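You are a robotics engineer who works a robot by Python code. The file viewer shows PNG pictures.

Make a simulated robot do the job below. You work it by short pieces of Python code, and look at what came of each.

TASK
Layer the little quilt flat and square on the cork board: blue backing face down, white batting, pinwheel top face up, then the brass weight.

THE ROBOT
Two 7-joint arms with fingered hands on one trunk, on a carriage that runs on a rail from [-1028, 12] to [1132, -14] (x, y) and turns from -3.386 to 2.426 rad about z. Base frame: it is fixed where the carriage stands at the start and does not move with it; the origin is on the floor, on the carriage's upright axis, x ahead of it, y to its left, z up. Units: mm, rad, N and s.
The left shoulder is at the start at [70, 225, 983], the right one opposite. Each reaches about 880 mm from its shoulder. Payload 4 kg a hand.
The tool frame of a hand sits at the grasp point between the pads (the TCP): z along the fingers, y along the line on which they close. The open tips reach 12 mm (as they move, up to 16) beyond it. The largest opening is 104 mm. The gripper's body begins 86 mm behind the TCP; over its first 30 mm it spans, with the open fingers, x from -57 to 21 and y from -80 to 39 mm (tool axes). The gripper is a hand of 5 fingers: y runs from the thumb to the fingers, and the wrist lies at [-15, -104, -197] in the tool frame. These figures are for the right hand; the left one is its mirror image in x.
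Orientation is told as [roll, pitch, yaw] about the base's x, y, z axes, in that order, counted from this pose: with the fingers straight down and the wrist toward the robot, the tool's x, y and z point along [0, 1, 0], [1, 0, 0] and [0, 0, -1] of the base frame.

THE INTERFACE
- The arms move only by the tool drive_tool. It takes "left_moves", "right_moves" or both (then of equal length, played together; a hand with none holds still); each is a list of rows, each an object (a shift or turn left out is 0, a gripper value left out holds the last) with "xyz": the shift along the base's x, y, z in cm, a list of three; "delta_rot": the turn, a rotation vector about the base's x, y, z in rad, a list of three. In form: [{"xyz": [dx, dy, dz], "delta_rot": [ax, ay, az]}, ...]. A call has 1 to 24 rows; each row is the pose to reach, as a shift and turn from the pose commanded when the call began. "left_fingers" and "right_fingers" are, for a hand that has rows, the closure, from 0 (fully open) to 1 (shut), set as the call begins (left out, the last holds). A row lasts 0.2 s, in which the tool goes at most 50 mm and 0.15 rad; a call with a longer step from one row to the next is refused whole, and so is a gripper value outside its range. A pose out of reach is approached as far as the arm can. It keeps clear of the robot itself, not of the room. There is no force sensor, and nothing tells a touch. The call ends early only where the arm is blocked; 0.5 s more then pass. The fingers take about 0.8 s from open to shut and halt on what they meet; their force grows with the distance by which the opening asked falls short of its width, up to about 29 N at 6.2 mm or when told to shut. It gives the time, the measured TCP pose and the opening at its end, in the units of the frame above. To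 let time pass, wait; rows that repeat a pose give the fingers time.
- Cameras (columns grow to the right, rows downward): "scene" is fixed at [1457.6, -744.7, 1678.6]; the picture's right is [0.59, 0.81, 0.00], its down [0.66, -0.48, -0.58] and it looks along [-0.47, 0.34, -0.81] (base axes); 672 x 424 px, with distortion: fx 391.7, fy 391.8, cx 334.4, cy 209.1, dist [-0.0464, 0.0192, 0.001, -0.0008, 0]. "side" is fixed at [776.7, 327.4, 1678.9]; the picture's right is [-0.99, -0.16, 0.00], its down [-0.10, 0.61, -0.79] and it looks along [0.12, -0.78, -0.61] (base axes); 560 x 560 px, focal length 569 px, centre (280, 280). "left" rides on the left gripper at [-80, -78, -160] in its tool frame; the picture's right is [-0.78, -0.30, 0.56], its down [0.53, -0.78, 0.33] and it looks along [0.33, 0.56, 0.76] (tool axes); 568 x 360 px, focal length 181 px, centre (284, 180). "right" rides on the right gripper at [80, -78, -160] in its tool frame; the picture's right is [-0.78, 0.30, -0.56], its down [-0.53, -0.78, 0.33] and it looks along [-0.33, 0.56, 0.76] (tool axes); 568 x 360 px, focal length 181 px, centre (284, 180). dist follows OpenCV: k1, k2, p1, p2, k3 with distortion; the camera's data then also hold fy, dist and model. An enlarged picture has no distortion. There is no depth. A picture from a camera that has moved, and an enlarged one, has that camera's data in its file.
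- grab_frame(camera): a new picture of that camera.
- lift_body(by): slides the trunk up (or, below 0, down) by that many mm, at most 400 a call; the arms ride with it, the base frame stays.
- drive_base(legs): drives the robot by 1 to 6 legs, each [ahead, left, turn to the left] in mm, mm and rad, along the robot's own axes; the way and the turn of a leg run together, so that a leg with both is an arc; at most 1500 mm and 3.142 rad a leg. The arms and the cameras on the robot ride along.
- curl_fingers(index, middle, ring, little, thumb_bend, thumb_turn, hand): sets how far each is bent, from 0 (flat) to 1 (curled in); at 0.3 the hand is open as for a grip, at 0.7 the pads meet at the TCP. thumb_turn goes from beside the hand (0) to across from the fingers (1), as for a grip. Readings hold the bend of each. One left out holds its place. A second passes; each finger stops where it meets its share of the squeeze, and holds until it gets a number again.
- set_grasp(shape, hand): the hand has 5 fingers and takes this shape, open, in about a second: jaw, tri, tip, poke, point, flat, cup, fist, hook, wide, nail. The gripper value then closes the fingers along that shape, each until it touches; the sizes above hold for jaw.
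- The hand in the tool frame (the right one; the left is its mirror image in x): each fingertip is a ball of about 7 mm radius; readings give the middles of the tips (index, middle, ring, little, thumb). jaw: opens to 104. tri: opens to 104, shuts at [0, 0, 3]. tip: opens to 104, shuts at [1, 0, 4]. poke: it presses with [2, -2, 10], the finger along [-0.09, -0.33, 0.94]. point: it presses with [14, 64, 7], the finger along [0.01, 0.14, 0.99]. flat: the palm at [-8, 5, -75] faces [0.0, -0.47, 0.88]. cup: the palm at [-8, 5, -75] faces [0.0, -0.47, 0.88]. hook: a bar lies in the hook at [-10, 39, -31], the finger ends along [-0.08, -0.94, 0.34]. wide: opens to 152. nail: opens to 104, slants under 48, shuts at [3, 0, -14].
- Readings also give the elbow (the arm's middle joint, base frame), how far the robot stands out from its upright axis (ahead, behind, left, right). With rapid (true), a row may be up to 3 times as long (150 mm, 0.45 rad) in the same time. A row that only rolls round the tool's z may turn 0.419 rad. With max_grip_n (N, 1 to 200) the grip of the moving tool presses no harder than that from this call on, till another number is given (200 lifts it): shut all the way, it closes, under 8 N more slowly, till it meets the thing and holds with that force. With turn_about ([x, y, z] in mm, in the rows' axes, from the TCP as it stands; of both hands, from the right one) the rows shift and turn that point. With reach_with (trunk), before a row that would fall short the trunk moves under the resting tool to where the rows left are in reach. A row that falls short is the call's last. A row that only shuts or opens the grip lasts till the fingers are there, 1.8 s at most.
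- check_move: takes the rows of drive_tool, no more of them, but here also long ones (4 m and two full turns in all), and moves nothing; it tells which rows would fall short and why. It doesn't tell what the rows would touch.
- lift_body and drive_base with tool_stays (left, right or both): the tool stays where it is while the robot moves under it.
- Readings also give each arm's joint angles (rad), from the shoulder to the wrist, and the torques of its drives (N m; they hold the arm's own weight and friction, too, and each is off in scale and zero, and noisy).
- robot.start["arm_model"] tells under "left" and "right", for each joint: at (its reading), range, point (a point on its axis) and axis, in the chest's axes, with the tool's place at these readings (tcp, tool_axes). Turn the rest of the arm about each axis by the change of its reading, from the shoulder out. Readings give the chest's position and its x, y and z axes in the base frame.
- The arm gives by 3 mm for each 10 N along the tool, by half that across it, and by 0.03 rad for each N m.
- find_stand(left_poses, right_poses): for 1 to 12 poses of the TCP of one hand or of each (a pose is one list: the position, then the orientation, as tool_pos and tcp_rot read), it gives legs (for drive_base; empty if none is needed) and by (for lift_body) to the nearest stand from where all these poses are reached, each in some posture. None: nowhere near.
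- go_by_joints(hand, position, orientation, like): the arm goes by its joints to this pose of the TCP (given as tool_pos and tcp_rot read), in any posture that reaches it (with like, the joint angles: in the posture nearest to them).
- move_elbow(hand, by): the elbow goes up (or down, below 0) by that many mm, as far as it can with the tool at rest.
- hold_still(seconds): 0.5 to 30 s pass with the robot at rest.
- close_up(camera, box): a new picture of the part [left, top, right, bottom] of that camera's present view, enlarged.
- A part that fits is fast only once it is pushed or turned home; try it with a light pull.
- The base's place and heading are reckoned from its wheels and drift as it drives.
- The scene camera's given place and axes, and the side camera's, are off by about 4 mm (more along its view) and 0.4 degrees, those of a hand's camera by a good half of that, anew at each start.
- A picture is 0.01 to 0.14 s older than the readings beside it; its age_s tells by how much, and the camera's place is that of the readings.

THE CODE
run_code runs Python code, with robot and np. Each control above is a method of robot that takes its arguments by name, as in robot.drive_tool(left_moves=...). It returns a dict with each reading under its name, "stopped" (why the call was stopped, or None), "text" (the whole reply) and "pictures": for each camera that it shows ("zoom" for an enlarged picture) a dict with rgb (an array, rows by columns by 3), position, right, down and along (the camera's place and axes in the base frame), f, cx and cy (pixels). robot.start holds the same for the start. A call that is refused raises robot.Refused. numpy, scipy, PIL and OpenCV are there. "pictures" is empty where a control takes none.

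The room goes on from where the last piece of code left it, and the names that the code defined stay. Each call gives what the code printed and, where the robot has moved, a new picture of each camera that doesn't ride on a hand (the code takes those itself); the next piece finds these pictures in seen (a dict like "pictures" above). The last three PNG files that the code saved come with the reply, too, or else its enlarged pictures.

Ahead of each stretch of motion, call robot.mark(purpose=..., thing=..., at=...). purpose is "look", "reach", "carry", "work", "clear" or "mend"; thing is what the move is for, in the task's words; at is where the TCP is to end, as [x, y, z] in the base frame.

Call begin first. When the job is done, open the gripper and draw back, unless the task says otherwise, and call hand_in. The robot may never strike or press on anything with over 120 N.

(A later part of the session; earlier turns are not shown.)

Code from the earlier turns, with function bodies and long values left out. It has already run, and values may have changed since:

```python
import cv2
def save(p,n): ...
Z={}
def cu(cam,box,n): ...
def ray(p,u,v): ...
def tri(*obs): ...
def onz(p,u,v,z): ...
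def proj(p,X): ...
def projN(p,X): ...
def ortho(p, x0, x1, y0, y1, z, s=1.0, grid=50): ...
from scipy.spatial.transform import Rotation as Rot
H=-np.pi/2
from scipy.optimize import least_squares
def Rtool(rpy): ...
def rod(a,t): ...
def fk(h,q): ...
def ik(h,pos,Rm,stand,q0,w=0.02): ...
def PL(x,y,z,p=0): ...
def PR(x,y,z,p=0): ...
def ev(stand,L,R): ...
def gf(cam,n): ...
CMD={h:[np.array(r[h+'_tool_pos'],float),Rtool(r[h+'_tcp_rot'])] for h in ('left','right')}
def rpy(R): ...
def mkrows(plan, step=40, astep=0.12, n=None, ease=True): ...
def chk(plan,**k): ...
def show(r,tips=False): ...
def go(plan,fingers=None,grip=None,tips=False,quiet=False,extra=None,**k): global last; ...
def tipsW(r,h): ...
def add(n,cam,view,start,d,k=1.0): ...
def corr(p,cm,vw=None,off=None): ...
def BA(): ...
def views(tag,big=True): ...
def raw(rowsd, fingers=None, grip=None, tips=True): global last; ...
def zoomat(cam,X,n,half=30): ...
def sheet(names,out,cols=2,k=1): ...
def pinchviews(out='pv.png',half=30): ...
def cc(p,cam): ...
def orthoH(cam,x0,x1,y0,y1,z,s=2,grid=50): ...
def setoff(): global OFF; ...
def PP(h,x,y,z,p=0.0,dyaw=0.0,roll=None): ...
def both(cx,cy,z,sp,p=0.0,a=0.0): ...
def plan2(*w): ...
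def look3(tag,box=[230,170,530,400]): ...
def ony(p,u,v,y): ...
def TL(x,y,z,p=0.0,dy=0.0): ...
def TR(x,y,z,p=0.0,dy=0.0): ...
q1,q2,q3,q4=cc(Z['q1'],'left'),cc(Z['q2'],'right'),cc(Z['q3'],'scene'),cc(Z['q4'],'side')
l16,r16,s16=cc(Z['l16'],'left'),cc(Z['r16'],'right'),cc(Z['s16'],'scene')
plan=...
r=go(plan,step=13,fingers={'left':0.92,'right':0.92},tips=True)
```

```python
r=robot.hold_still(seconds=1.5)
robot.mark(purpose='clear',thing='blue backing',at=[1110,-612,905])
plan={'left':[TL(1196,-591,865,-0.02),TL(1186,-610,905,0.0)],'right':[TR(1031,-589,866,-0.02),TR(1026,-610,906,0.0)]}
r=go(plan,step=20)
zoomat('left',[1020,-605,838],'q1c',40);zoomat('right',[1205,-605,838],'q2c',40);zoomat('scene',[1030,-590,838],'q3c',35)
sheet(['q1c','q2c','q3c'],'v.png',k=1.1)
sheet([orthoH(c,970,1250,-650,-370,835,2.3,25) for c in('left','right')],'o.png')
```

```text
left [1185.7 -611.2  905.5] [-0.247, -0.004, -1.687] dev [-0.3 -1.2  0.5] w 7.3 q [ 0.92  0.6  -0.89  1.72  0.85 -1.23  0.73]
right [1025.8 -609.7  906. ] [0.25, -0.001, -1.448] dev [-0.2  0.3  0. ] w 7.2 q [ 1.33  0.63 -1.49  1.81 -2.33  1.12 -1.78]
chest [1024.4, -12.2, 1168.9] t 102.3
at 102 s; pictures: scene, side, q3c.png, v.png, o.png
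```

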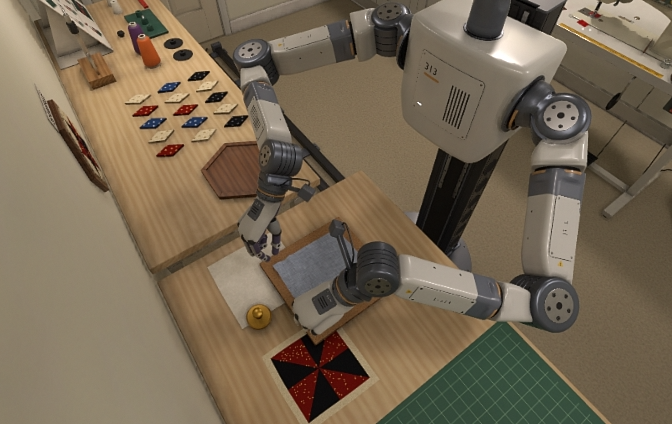

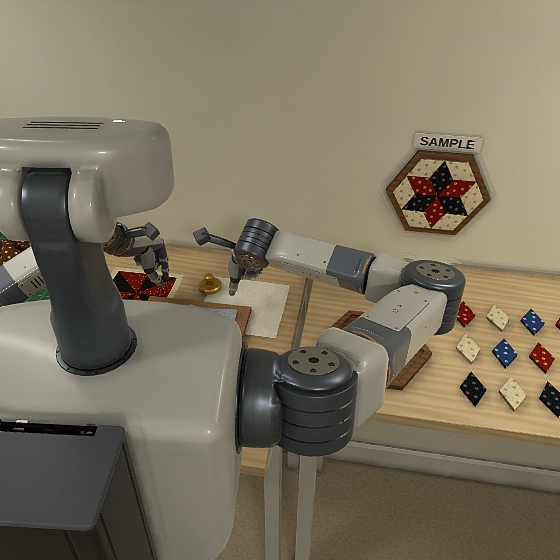

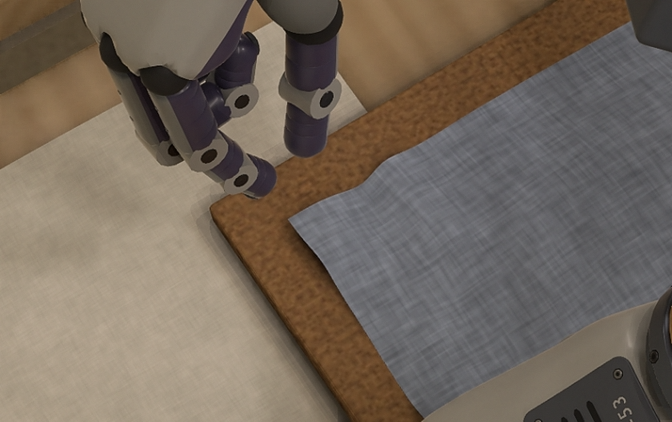

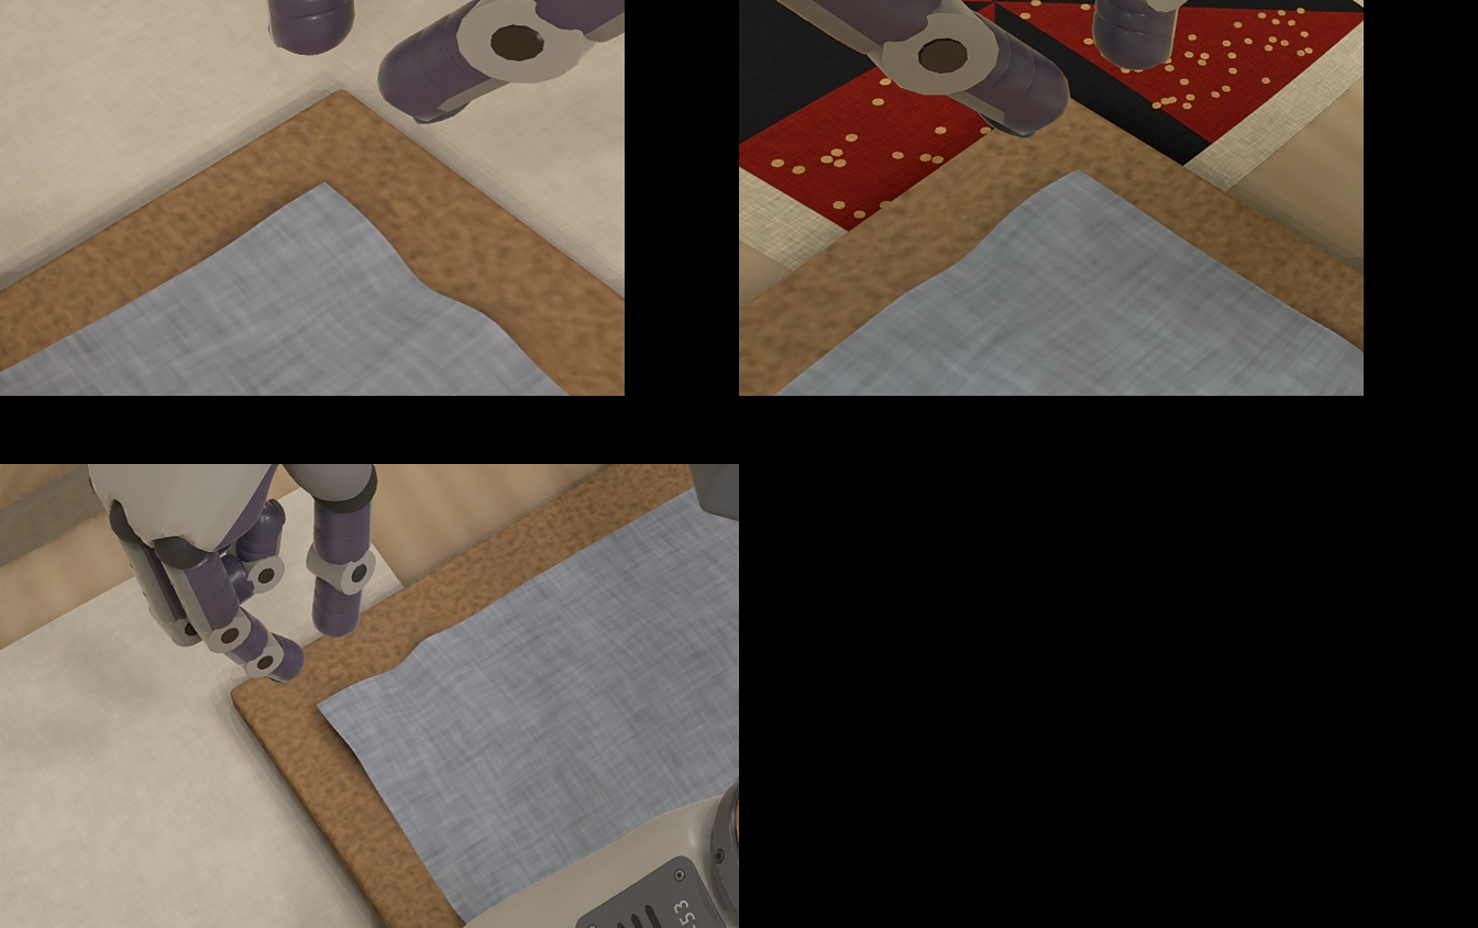

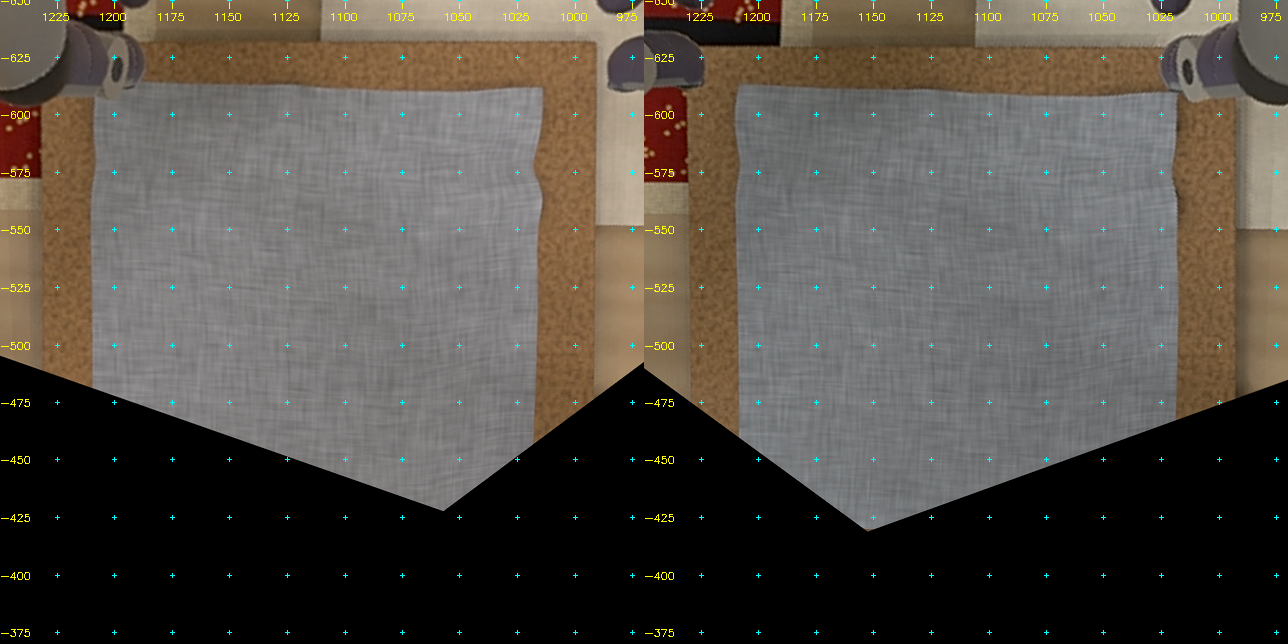

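```python
q1,q3=cc(Z['q1c'],'left'),cc(Z['q3c'],'scene')
print('FR corner',tri((q1,325/1.1,182/1.1),(q3,288,219)),'board',tri((q1,342/1.1,89/1.1),(q3,210,207)))
print('valley',tri((q1,425/1.1,285/1.1),(q3,360,188)),'bump',tri((q1,487/1.1,315/1.1),(q3,390,157)))
q2=cc(Z['q2c'],'right');print('FL corner on 835.5',onz(q2,(1079-739)/1.1,169/1.1,835.5))
```

```text
FR corner (array([1018.5, -609.1,  842.2]), [0.0, 0.0]) board (array([ 992.2, -630.7,  836.5]), [0.2, 0.2])
valley (array([1019.5, -577.1,  835.8]), [0.6, 0.6]) bump (array([1022.6, -562.9,  849.4]), [0.2, 0.2])
FL corner on 835.5 [1207.6 -613.4  835.5]
at 102 s; pictures: none, as the robot has not moved
```

```python
robot.mark(purpose='work',thing='blue backing',at=[1023,-583,844])
r=go({'right':[TR(1023,-586,868,0.0,-0.1),TR(1022.5,-583.5,843.8,0.005,-0.1)]},step=18,fingers={'right':0.77},tips=True)
r=robot.set_grasp(shape='tri',hand='left');last=r;show(r,True)
w1,w2=cc(Z['w1'],'left'),cc(Z['w2'],'right')
q4=cc(Z['q4'],'side')
print('knob top centre',tri((w1,288,157),(w2,300,140),(q4,213,63)))
print('base centre',[ (z,onz(w1,311,210,z),onz(w2,283,193,z)) for z in(832,834,836)])
for p,a,b in((w1,(243,160),(335,160)),(w2,(257,143),(343,143)),(w1,(208,222),(417,205)),(w1,(275,208),(334,200))):
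    o,d1=ray(p,*a);_,d2=ray(p,*b);print('dia',np.linalg.norm(d1-d2)*np.linalg.norm(o-[1107.7,-697,848]))
```

```text
left [1185.  -610.6  906.6] [-0.247, -0.006, -1.687] dev [-1.  -0.6  1.6] w 7.3 q [ 0.92  0.6  -0.89  1.72  0.85 -1.23  0.73]
   tool [[-1.6, 11.5, 4.0], [9.1, -3.7, -46.5], [24.7, -6.6, -55.6], [36.0, -8.4, -62.4], [-0.5, -11.6, 2.9]] bend [0.65, 0.93, 0.95, 0.96, 0.67, 1.0]
   index [1181.2 -621.7  903.2] thumb [1185.2 -599.   903.8] others z [949.4 954.4 958.3] tau [13.06 -1.02  8.53  2.85 -0.36  1.19 -0.2 ]
right [1023.2 -584.1  846.1] [0.253, 0.002, -1.551] dev [ 0.7 -0.6  2.3] w 23.4 q [ 1.21  0.63 -1.53  1.85 -2.52  1.15 -1.58]
   tool [[0.4, 17.8, 4.3], [-9.0, -3.0, -47.2], [-25.0, -7.2, -54.2], [-35.7, -7.7, -60.9], [0.4, -20.3, 3.1]] bend [0.61, 0.93, 0.95, 0.96, 0.61, 1.0]
   index [1025.  -601.9  842. ] thumb [1024.  -563.8  843.2] others z [889.6 892.3 896.1] tau [10.02  0.48  3.22  1.41  0.17  0.28 -0.13]
chest [1024.4, -10.5, 1168.9] t 104.1
left [1185.  -610.4  906.7] [-0.247, -0.006, -1.687] dev [-1.  -0.4  1.7] w 95.9 q [ 0.92  0.6  -0.89  1.72  0.85 -1.23  0.73]
   tool [[-8.1, 55.0, 3.7], [9.1, 53.6, 5.1], [24.7, -6.6, -55.6], [36.0, -8.4, -62.4], [0.3, -57.7, 2.0]] bend [0.32, 0.34, 0.95, 0.96, 0.34, 0.97]
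   index [1169.9 -664.   905.4] thumb [1191.5 -553.1  904.3] others z [899.9 954.5 958.4] tau [13.8  -0.97  8.55  3.06 -0.34  1.17 -0.21]
right [1023.3 -583.8  846.2] [0.253, 0.0, -1.551] dev [ 0.8 -0.3  2.4] w 23.5 q [ 1.21  0.63 -1.53  1.85 -2.52  1.15 -1.58]
   tool [[0.4, 17.8, 4.3], [-8.8, -4.5, -46.8], [-25.0, -7.2, -54.2], [-35.7, -7.7, -60.9], [0.4, -20.3, 3.1]] bend [0.61, 0.93, 0.95, 0.96, 0.61, 1.0]
   index [1025.1 -601.6  842.1] thumb [1024.1 -563.5  843.3] others z [889.3 892.4 896.2] tau [ 9.35  0.78  3.34  1.41 -0.05  0.19 -0.05]
chest [1024.4, -10.3, 1168.7] t 105.0
knob top centre (array([1107.8, -696.6,  859.6]), [0.1, 0.1, 0.0])
base centre [(832, array([1105.9, -696.8,  832. ]), array([1107.6, -698.4,  832. ])), (834, array([1106.3, -695.5,  834. ]), array([1107.2, -697.1,  834. ])), (836, array([1106.7, -694.3,  836. ]), array([1106.9, -695.8,  836. ]))]
dia 23.664711906138162
dia 22.419933296974826
dia 53.477524273491056
dia 15.257154410825844
at 105 s; pictures: scene, side
```

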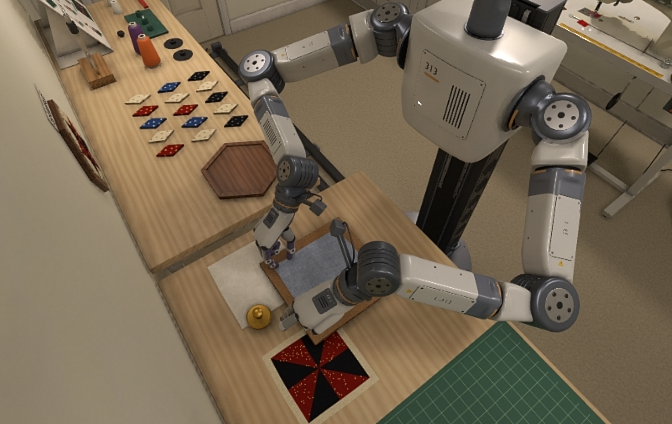

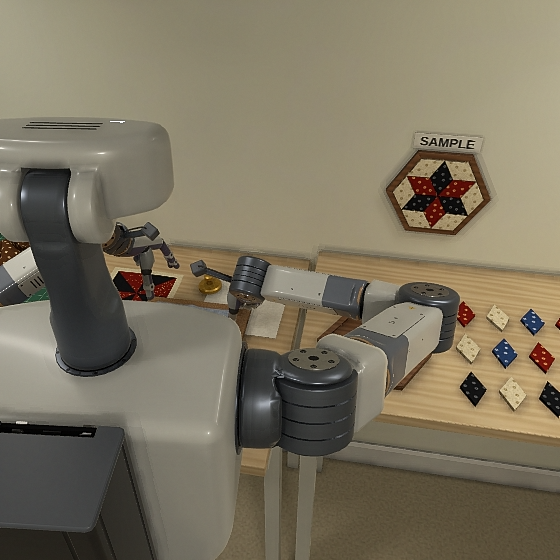

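```python
robot.mark(purpose='reach',thing='brass weight',at=[1108,-697,852])
yw=H-0.5
plan={'left':[[1178,-622,905,-0.2,0,H-0.18],[1122,-684,895,-0.03,0,yw+0.04],[1108,-697,872,0,0,yw]],
      'right':[TR(1021,-586,872,0,-0.08),TR(955,-665,890,0.02),TR(938,-698,875,0.04)]}
c=chk(plan,step=28)
if 'every row is in reach' in c['text']:
    r=go(plan,step=28,fingers={'left':0.5,'right':0.55},tips=True)
    zoomat('left',[1107,-696,850],'w3',55);zoomat('right',[1107,-696,850],'w4',55);zoomat('scene',[1060,-610,835],'w5',50);sheet(['w3','w4','w5'],'v.png',k=1.1)
```

```text
8 rows: every row is in reach
left fingertips at the last pose, as now bent (base frame): [[1074.0, -741.0, 869.0], [1086.0, -752.0, 869.0], [1133.0, -703.0, 929.0], [1143.0, -707.0, 935.0], [1136.0, -645.0, 871.0]]
right fingertips at the last pose, as now bent (base frame): [[942.0, -716.0, 869.0], [918.0, -698.0, 917.0], [900.0, -697.0, 921.0], [888.0, -697.0, 924.0], [937.0, -678.0, 872.0]]
left [1108.1 -697.9  873. ] [0.0, 0.001, -2.075] dev [ 0.1 -0.9  1. ] w 52.3 q [ 1.12  0.26 -1.07  1.19  0.9  -1.09  0.19]
   tool [[-7.7, 32.7, 4.2], [8.4, 33.6, 4.2], [25.2, -7.1, -55.0], [37.0, -8.1, -61.4], [-0.4, -34.2, 3.4]] bend [0.5, 0.5, 0.95, 0.96, 0.5, 1.0]
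   index [1085.6 -722.8  868.8] thumb [1124.3 -667.8  869.6] others z [868.8 928.  934.4] tau [16.43 -3.18  7.79  3.44 -0.29  1.23 -0.16]
right [ 938.4 -695.9  875. ] [0.248, 0.039, -1.449] dev [0.4 2.1 0. ] w 48.4 q [ 1.32  0.69 -1.49  1.47 -2.08  0.89 -2.17]
   tool [[0.3, 31.0, 4.2], [-8.8, -4.5, -46.8], [-25.0, -7.2, -54.2], [-35.7, -7.7, -60.9], [-0.6, -30.9, 2.8]] bend [0.51, 0.93, 0.95, 0.96, 0.51, 1.0]
   index [ 943.5 -726.3  869.8] thumb [ 934.7 -665.1  873.3] others z [918.4 921.7 925.5] tau [15.44  0.7   6.76  0.87 -0.43 -0.57  0.03]
chest [1024.8, -12.4, 1169.3] t 107.9
at 108 s; pictures: scene, side, w4.png, w5.png, v.png
```

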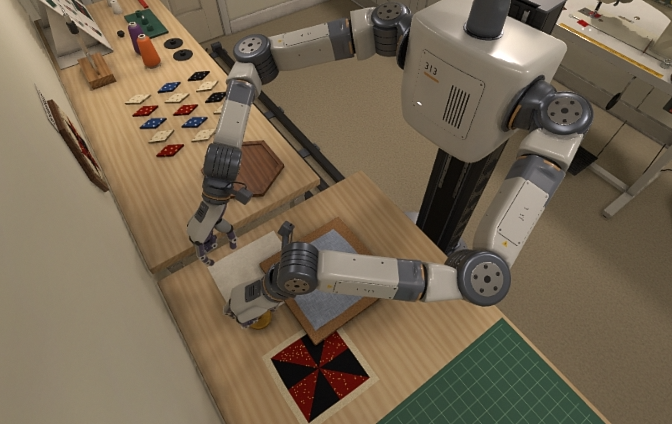

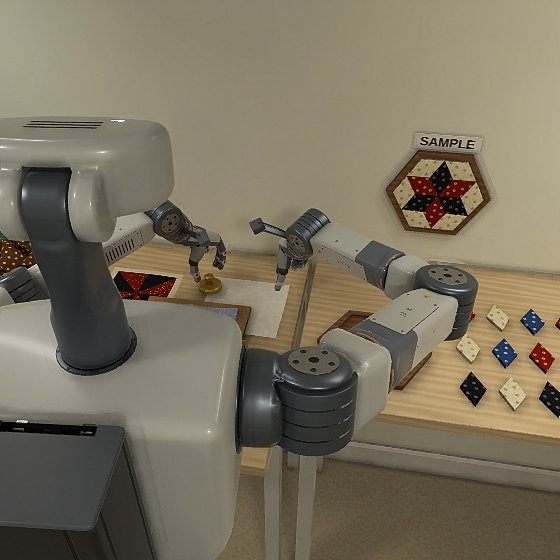

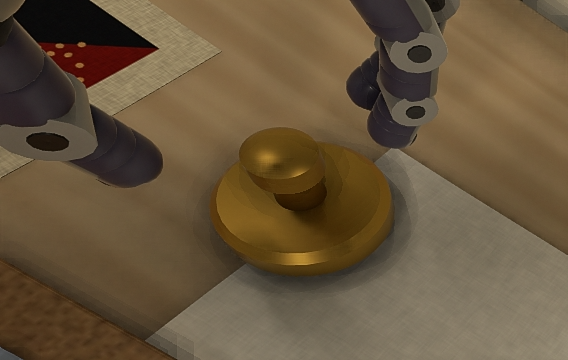

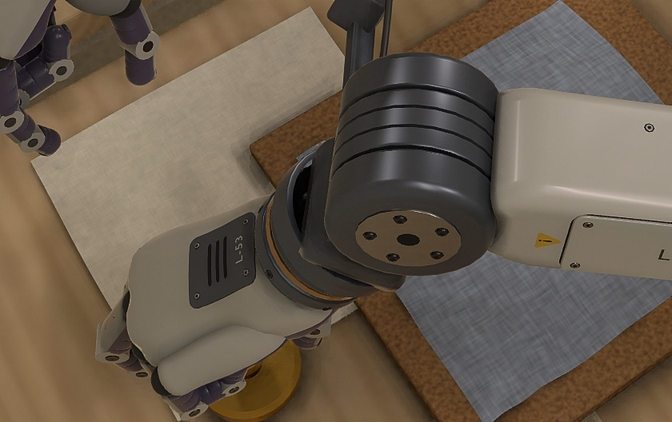

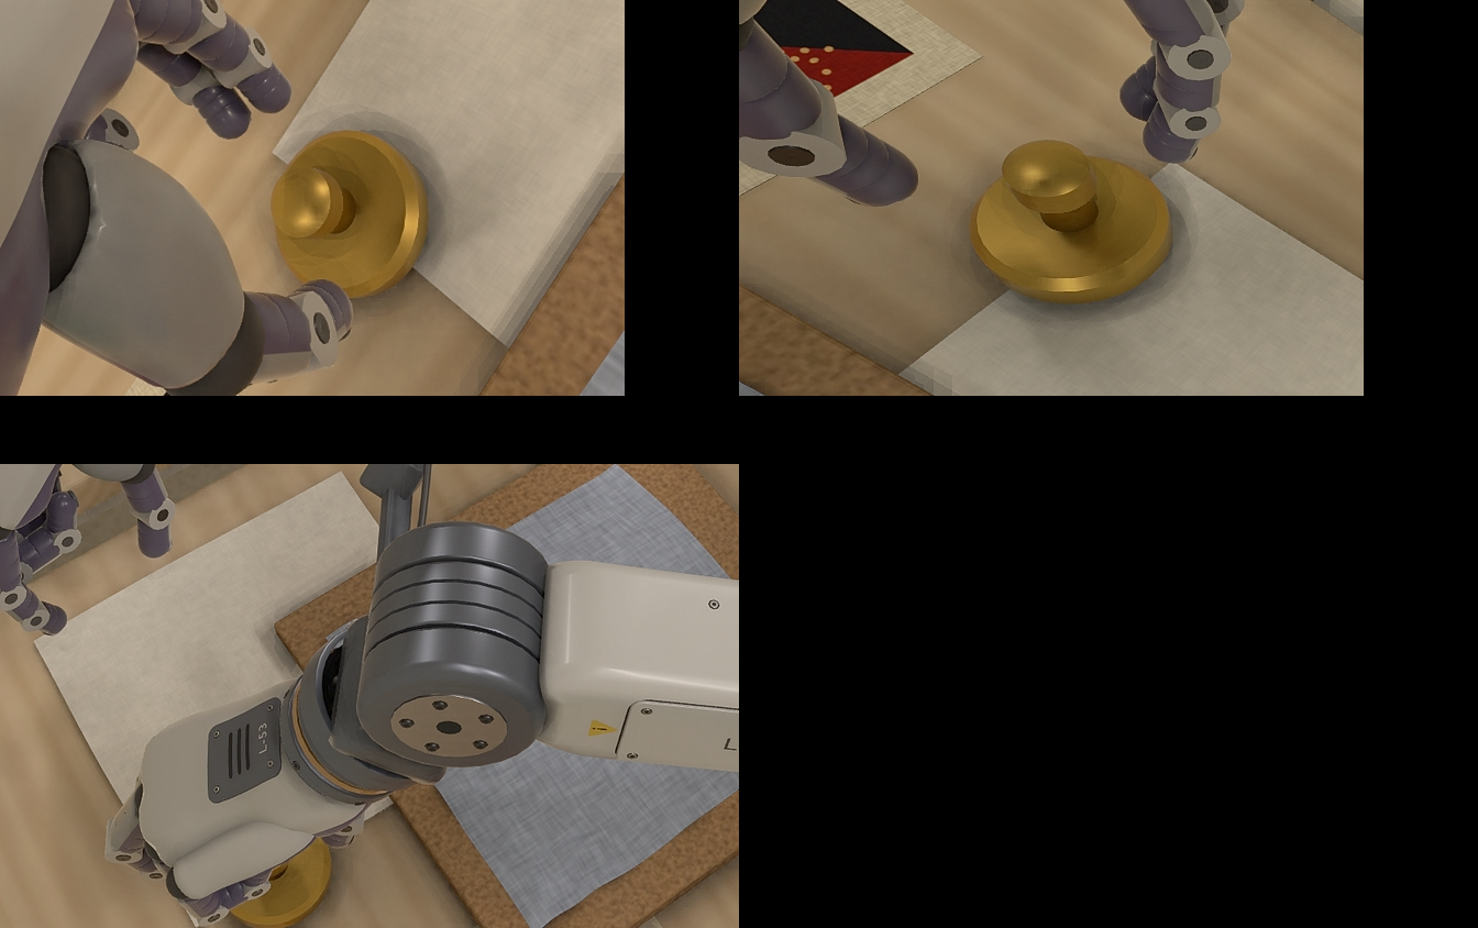

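```python
r=go({'left':[[1108,-696,852,0,0,yw]]},n=3,quiet=True)
r=raw({'left':[[1108,-696,852,0,0,yw]]*5},fingers={'left':1},grip=20)
robot.mark(purpose='carry',thing='brass weight',at=[1335,-430,850])
r=go({'left':[[1110,-695,885,0,0,yw]]},n=4,tips=True)
zoomat('left',[1108,-696,875],'w3',55);zoomat('right',[1108,-696,875],'w4',55);sheet(['w3','w4'],'v.png',k=1.2)
```

```text
left [1107.5 -697.6  853. ] [0.0, 0.003, -2.073] dev [-0.5 -1.6  1. ] w 11.3 q [ 1.09  0.26 -1.07  1.17  0.89 -1.05  0.19]
   tool [[-8.9, 9.5, 3.4], [7.8, 14.0, 4.6], [25.0, -5.9, -63.7], [36.8, -7.1, -69.4], [-0.6, -14.3, 1.7]] bend [0.69, 0.65, 1.0, 1.0, 0.63, 1.0]
   index [1095.1 -701.6  849.6] thumb [1113.9 -684.8  851.3] others z [848.4 916.7 922.4] tau [17.82 -4.62  8.41  4.03 -0.16  1.42 -0.19]
right [ 938.7 -696.2  874.8] [0.248, 0.039, -1.449] dev [ 0.7  1.8 -0.2] w 48.4 q [ 1.32  0.69 -1.49  1.47 -2.08  0.89 -2.17]
   tool [[0.3, 31.0, 4.2], [-8.8, -4.5, -46.8], [-25.0, -7.2, -54.2], [-35.7, -7.7, -60.9], [-0.6, -30.9, 2.8]] bend [0.51, 0.93, 0.95, 0.96, 0.51, 1.0]
   index [ 943.8 -726.6  869.6] thumb [ 935.  -665.4  873.1] others z [918.2 921.5 925.3] tau [15.7   1.04  6.87  1.05 -0.35 -0.5  -0.03]
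chest [1025.1, -12.7, 1169.3] t 111.8
left [1108.7 -695.1  886.6] [0.0, 0.003, -2.075] dev [-1.3 -0.1  1.6] w 5.9 q [ 1.13  0.27 -1.05  1.22  0.91 -1.12  0.2 ]
   tool [[-6.6, -2.7, 1.2], [7.2, 14.4, 5.4], [26.1, -4.4, -66.9], [37.1, -4.3, -70.5], [-0.7, -9.5, 1.6]] bend [0.73, 0.63, 1.0, 1.0, 0.66, 1.0]
   index [1104.2 -689.5  885.4] thumb [1112.7 -686.4  885. ] others z [881.2 953.5 957.1] tau [18.83 -3.68  9.16  4.21 -0.22  1.46 -0.17]
right [ 938.6 -696.4  874.6] [0.248, 0.039, -1.449] dev [ 0.6  1.6 -0.4] w 48.4 q [ 1.32  0.69 -1.49  1.47 -2.08  0.89 -2.17]
   tool [[0.3, 31.0, 4.2], [-8.8, -4.5, -46.8], [-25.0, -7.2, -54.2], [-35.7, -7.7, -60.9], [-0.6, -30.9, 2.8]] bend [0.51, 0.93, 0.95, 0.96, 0.51, 1.0]
   index [ 943.7 -726.8  869.4] thumb [ 934.9 -665.6  872.9] others z [918.  921.3 925.1] tau [15.82  1.05  6.93  0.98 -0.36 -0.53 -0.03]
chest [1025.9, -12.4, 1169.8] t 113.1
at 113 s; pictures: scene, side, w3.png, w4.png, v.png
```

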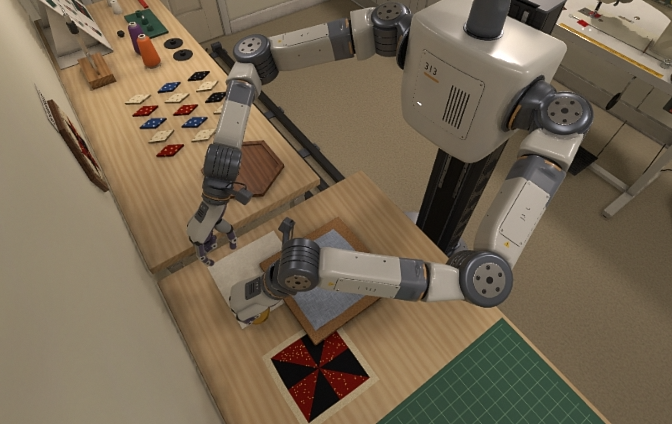

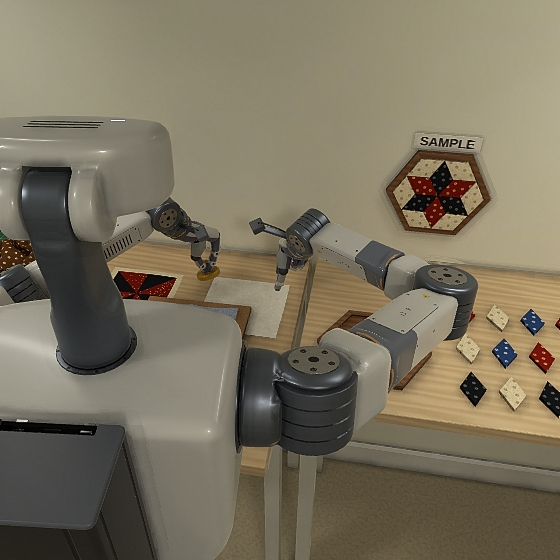

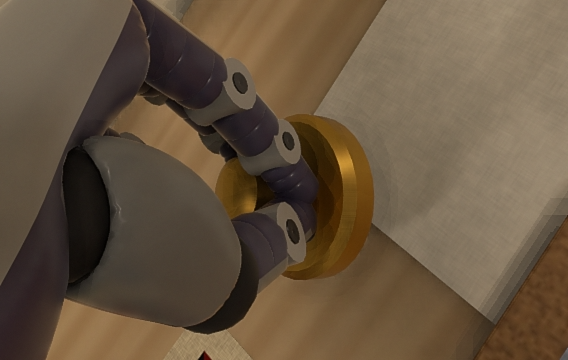

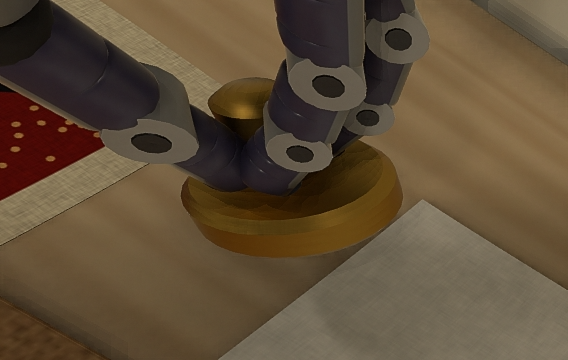

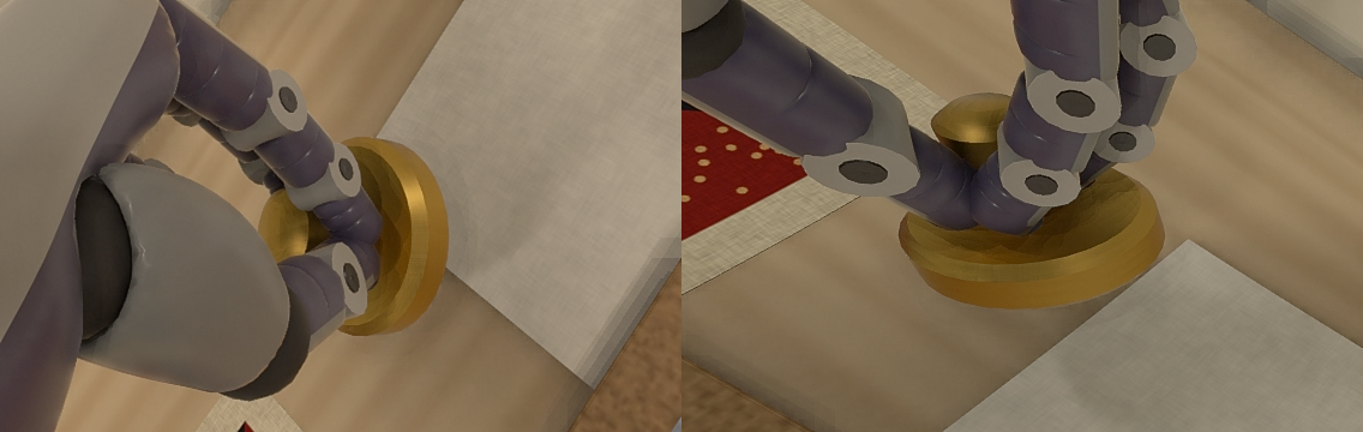

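```python
zoomat('side',[1108,-696,872],'w6',47)
w3,w4=cc(Z['w3'],'left'),cc(Z['w4'],'right')
obs=[(w4,[(186,222),(215,243),(280,257),(350,246),(393,221)]),(w3,[(345,125),(368,165),(374,205),(362,245),(335,274)])]
def circ(c,ab,rad,hh=0,n=360):
    Rm=Rot.from_rotvec([ab[0],ab[1],0]).as_matrix();t=np.linspace(0,2*np.pi,n)
    return c+(np.c_[rad*np.cos(t),rad*np.sin(t),np.full(n,hh)])@Rm.T
def f(x):
    res=[]
    for p,uv in obs:
        U,Vv=projN(p,circ(x[:3],x[3:5],27,0,2000))
        res+=[np.min(np.hypot(U-u,Vv-v)) for u,v in uv]
    return res
fit=least_squares(f,[1102,-697,860,0.15,0.35],diff_step=None,x_scale=[1,1,1,.03,.03]);print(fit.x,np.round(fit.fun,1))
ims=[]
for nm,cam in(('w3','left'),('w4','right'),('w6','side')):
    im=Z[nm]['rgb'].copy();p=cc(Z[nm],cam)
    for rad,hh in((27,0),(27,8),(11,33)):
        U,Vv=projN(p,circ(fit.x[:3],fit.x[3:5],rad,hh,90))
        for u,v in zip(U,Vv): cv2.circle(im,(int(u),int(v)),1,(0,255,255),-1)
    ims.append(im)
sheet(ims,'v.png',cols=3,k=1)
```

```text
[1107.65 -693.16  861.03    0.33    0.26] [0.7 1.7 1.5 0.5 0.6 0.8 2.3 1.4 0.8 0. ]
at 113 s; pictures: w6.png, v.png
```

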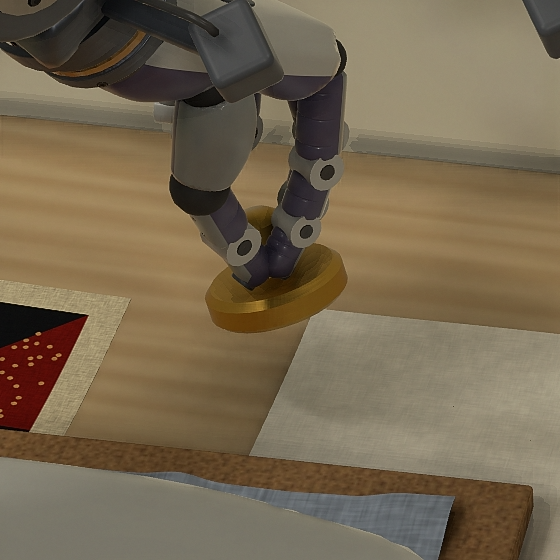

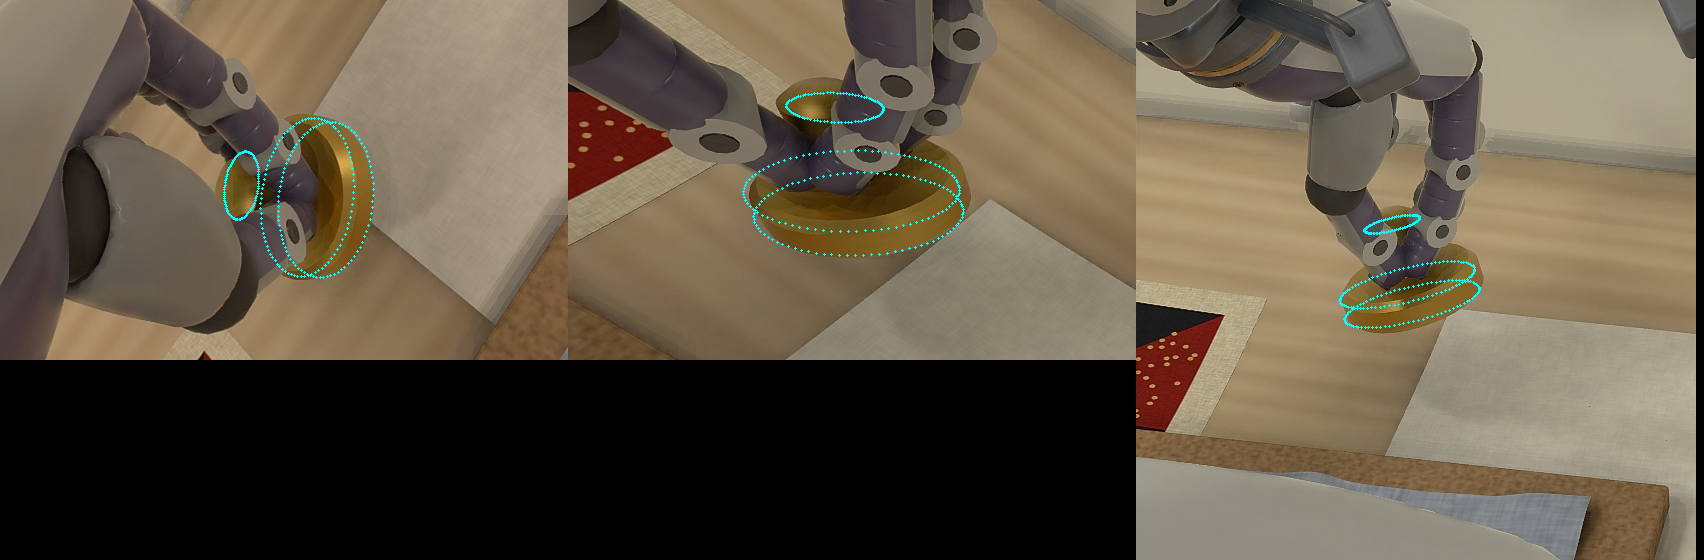

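```python
w6=cc(Z['w6'],'side')
base=[(w4,[(181,185),(186,220),(215,243),(280,257),(350,246),(393,221),(402,192),(388,160),(358,140)]),(w3,[(300,114),(345,125),(368,165),(374,205),(362,245),(335,274),(300,278)]),(w6,[(206,300),(213,324),(245,333),(300,320),(346,283),(340,256),(320,244),(222,272)])]
knob=[(w4,[(209,100),(245,78),(215,115)]),(w3,[(216,190),(235,160)]),(w6,[(262,206)])]
def sil(p,x,rings,uv):
    pts=np.vstack([np.c_[projN(p,circ(x[:3],x[3:5],a,b,120))] for a,b in rings]).astype(np.float32)
    hull=cv2.convexHull(pts);return [cv2.pointPolygonTest(hull,(float(u),float(v)),True) for u,v in uv]
def f(x):
    return np.concatenate([sil(p,x,[(x[5]-1,0),(x[5],1),(x[5],9),(x[5]-2.5,11.5)],uv) for p,uv in base]+[sil(p,x,[(11,26),(11,33),(7,35.5)],uv) for p,uv in knob])
def jac(x): return np.array([(f(x+e)-f(x-e))/(2*e.sum()) for e in np.diag([.2,.2,.2,.01,.01,.2])]).T
fit=least_squares(f,[1108,-695,862,0.15,0.26,27.5],jac=jac);print(fit.x,np.round(fit.fun,1))
# weight's bottom centre and tilt in the commanded tool frame
p0,Rm=CMD['left'];Wc=Rm.T@(fit.x[:3]-np.array(last['left_tool_pos']));Wt=Rot.from_rotvec([fit.x[3],fit.x[4],0]).as_matrix()
def wpose(x,y,z,dyaw=0,k=1.0):
    Rn=rod([0,0,1],dyaw)@Rot.from_rotvec(-k*np.array([fit.x[3],fit.x[4],0])).as_matrix()@Rm
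    return list(np.array([x,y,z])-Rn@Wc)+list(rpy(Rn))
print(np.round(wpose(1335,-440,821.5,0.3),2))
plan={'left':[wpose(1150,-680,878,0,0.2),wpose(1290,-540,870,0.2,0.7),wpose(1335,-450,835,0.3)]}
chk(plan,step=22)
```

```text
[1107.72 -695.86  862.      0.18    0.28   28.19] [ 3.  -2.7  1.6 -0.8 -2.5 -3.7 -0.6  1.7  0.3  2.6  0.8  1.5 -1.2 -0.6 -1.6 -0.5  3.7  0.2 -2.4 -2.4 -1.3 -0.1  0.6  2.7 -2.6 -6.8  2.5 -4.5  2.4 -3.1]
[1328.03 -436.87  844.91    0.33   -0.02   -1.77]
20 rows: every row is in reach
left fingertips at the last pose, as now bent (base frame): [[1322.0, -444.0, 856.0], [1333.0, -462.0, 857.0], [1332.0, -442.0, 930.0], [1341.0, -443.0, 938.0], [1329.0, -438.0, 858.0]]
at 113 s; pictures: scene, side
```

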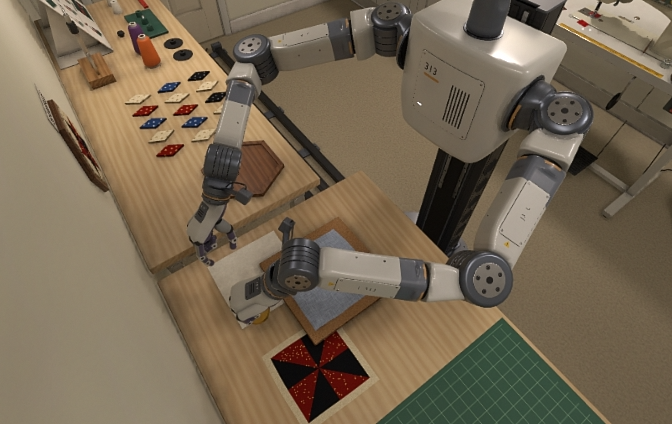

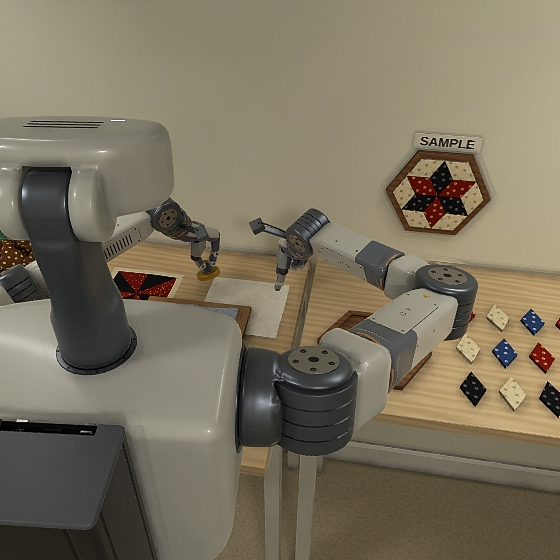

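```python
plan={'left':[wpose(1200,-660,864,0.05,0.3),wpose(1295,-550,856,0.2,0.75),wpose(1333,-455,829,0.3)]}
c=chk(plan,step=20)
r=go(plan,step=20,tips=True)
zoomat('left',[1333,-455,845],'w3',55);zoomat('scene',[1333,-455,845],'w4',35);sheet(['w3','w4'],'v.png',k=1.2)
```

```text
22 rows: every row is in reach
left fingertips at the last pose, as now bent (base frame): [[1320.0, -449.0, 850.0], [1331.0, -467.0, 851.0], [1330.0, -447.0, 924.0], [1339.0, -448.0, 932.0], [1327.0, -443.0, 852.0]]
left [1326.8 -449.7  853.5] [0.323, -0.022, -1.779] dev [0.8 2.2 1.1] w 5.3 q [ 0.7   1.1  -1.06  2.3   0.41 -1.33  0.76]
   tool [[-6.1, -4.8, -1.0], [7.7, 13.8, 3.8], [26.1, -4.4, -66.9], [37.1, -4.3, -70.5], [2.7, -10.9, 2.2]] bend [0.74, 0.65, 1.0, 1.0, 0.66, 1.0]
   index [1321.8 -443.8  852.4] thumb [1332.2 -439.7  852. ] others z [852.6 925.1 932. ] tau [ 8.42  2.94  8.88  3.1  -1.13  0.73 -0.25]
right [ 938.8 -696.3  874.7] [0.248, 0.039, -1.449] dev [ 0.8  1.7 -0.3] w 48.4 q [ 1.32  0.69 -1.49  1.47 -2.08  0.89 -2.17]
   tool [[0.3, 31.0, 4.2], [-8.8, -4.5, -46.8], [-25.0, -7.2, -54.2], [-35.7, -7.7, -60.9], [-0.6, -30.9, 2.8]] bend [0.51, 0.93, 0.95, 0.96, 0.51, 1.0]
   index [ 943.9 -726.7  869.5] thumb [ 935.1 -665.5  873. ] others z [918.1 921.4 925.2] tau [16.1   0.76  6.98  1.14 -0.37 -0.44 -0.02]
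chest [1026.1, -12.3, 1170.1] t 118.1
at 118 s; pictures: scene, side, w3.png, w4.png, v.png
```

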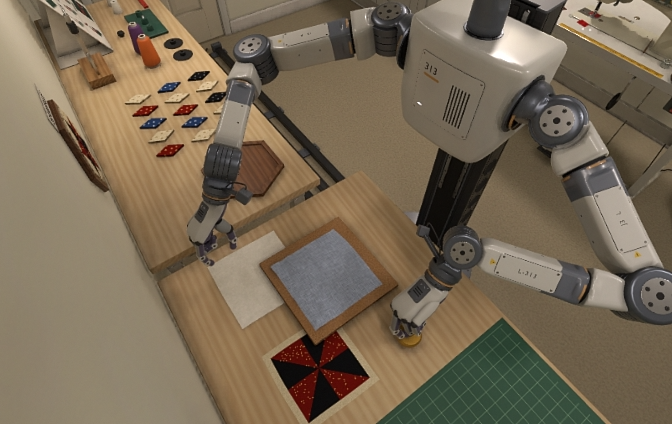

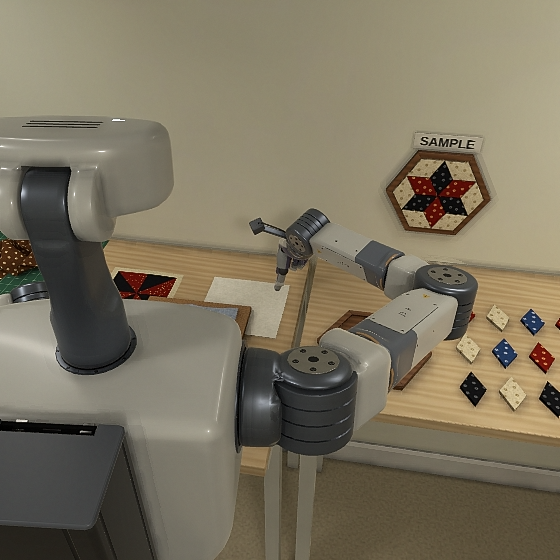

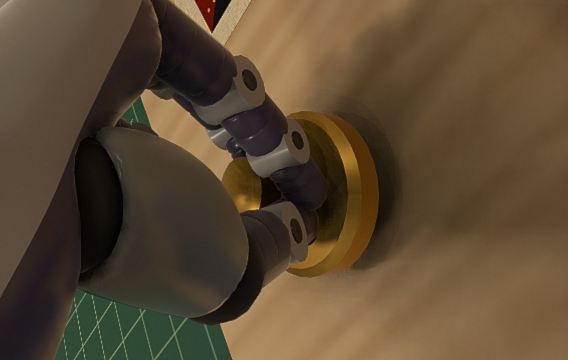

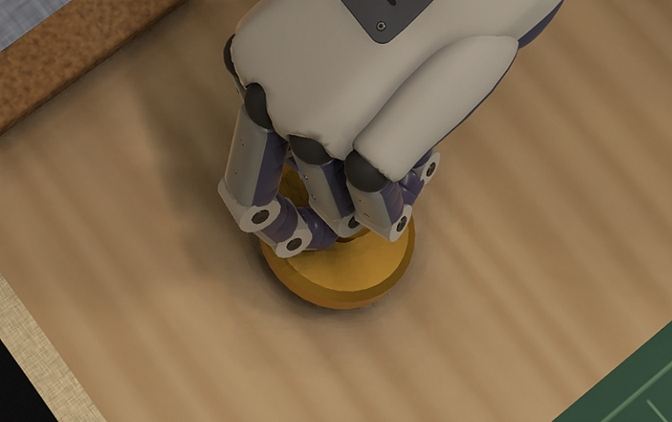

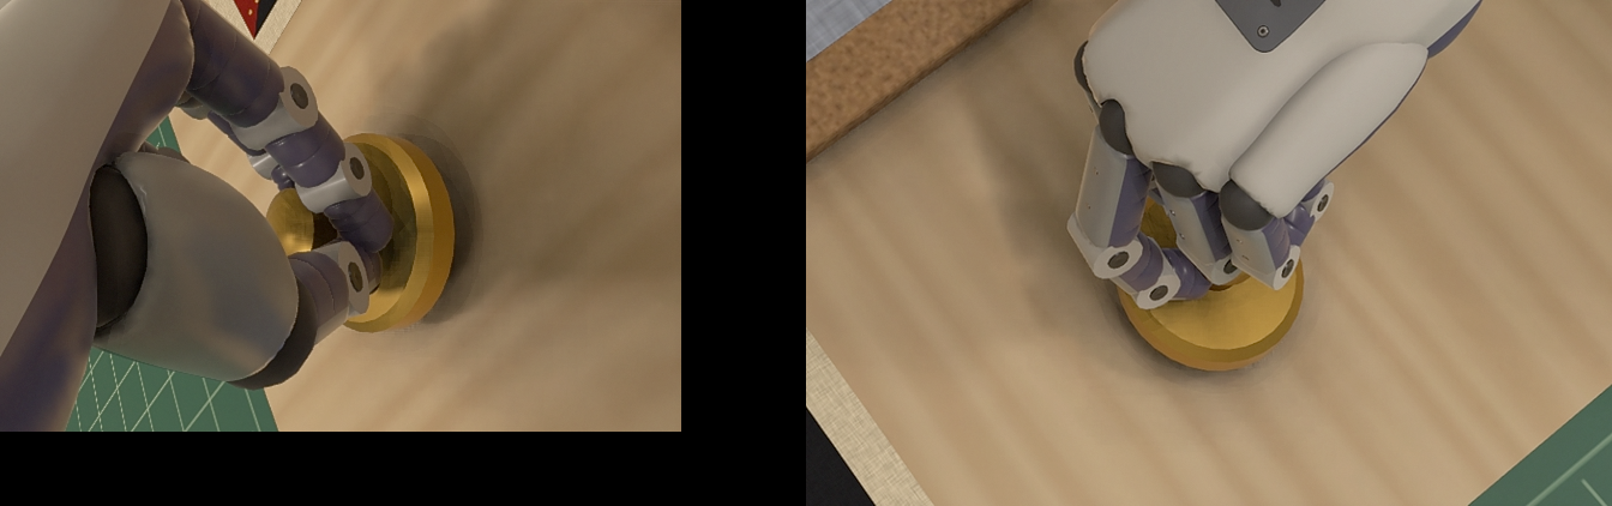

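```python
pz=wpose(1333,-455,818.5,0.3)
r=go({'left':[pz]},n=3)
robot.mark(purpose='clear',thing='brass weight',at=[1310,-475,905])
up=list(pz);up[2]+=1.5
r=raw({'left':[pz,up,up]},fingers={'left':0.5},tips=False)
plan={'left':[[pz[0]-2,pz[1],pz[2]+32,0.28,0,pz[5]],[1300,-490,915,0.12,0.01,H-0.18]]}
r=go(plan,step=25,tips=True)
r=robot.set_grasp(shape='tip',hand='left');last=r
cu('scene',[200,200,480,400],'s17')
sheet([orthoH('scene',880,1400,-780,-370,835,2,50)],'o.png',cols=1)
```

```text
left [1325.7 -451.2  844.2] [0.326, -0.021, -1.778] dev [-0.3  0.7  2.3] w 4.4 q [ 0.68  1.09 -1.07  2.29  0.39 -1.32  0.77]
right [ 938.5 -696.   875. ] [0.248, 0.039, -1.449] dev [0.5 2.  0. ] w 48.4 q [ 1.32  0.69 -1.49  1.47 -2.08  0.89 -2.17]
chest [1025.7, -11.9, 1170.2] t 119.1
left [1326.  -451.1  843.9] [0.326, -0.021, -1.778] dev [-0.   0.8  0.5] w 53.4 q [ 0.68  1.09 -1.07  2.29  0.39 -1.32  0.77]
right [ 938.6 -696.   875. ] [0.248, 0.039, -1.449] dev [0.6 2.  0. ] w 48.4 q [ 1.32  0.69 -1.49  1.47 -2.08  0.89 -2.17]
chest [1025.4, -13.2, 1169.4] t 120.9
left [1300.3 -490.9  914.9] [0.118, 0.006, -1.752] dev [ 0.3 -0.9 -0.1] w 52.9 q [ 0.89  1.03 -0.95  2.2   0.79 -1.37  0.72]
   tool [[-7.6, 33.0, 3.9], [8.7, 33.1, 2.6], [25.0, -7.0, -55.0], [37.1, -7.7, -62.7], [-0.4, -33.7, 3.6]] bend [0.5, 0.5, 0.95, 0.96, 0.5, 1.0]
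   index [1287.4 -522.1  909.9] thumb [1306.4 -457.7  911.5] others z [913.1 972.5 981.6] tau [ 8.68  2.39  8.52  1.78 -0.74  1.   -0.16]
right [ 938.7 -696.   875. ] [0.248, 0.039, -1.449] dev [0.7 2.  0. ] w 48.4 q [ 1.34  0.69 -1.52  1.47 -2.07  0.88 -2.16]
   tool [[0.3, 31.0, 4.2], [-8.8, -4.5, -46.8], [-25.0, -7.2, -54.2], [-35.7, -7.7, -60.9], [-0.6, -30.9, 2.8]] bend [0.51, 0.93, 0.95, 0.96, 0.51, 1.0]
   index [ 943.8 -726.4  869.8] thumb [ 935.  -665.2  873.3] others z [918.4 921.7 925.5] tau [15.61  1.06  7.13  1.1  -0.35 -0.56  0.  ]
chest [1024.1, -11.9, 1166.2] t 122.4
at 125 s; pictures: scene, side, s17.png, o.png
```

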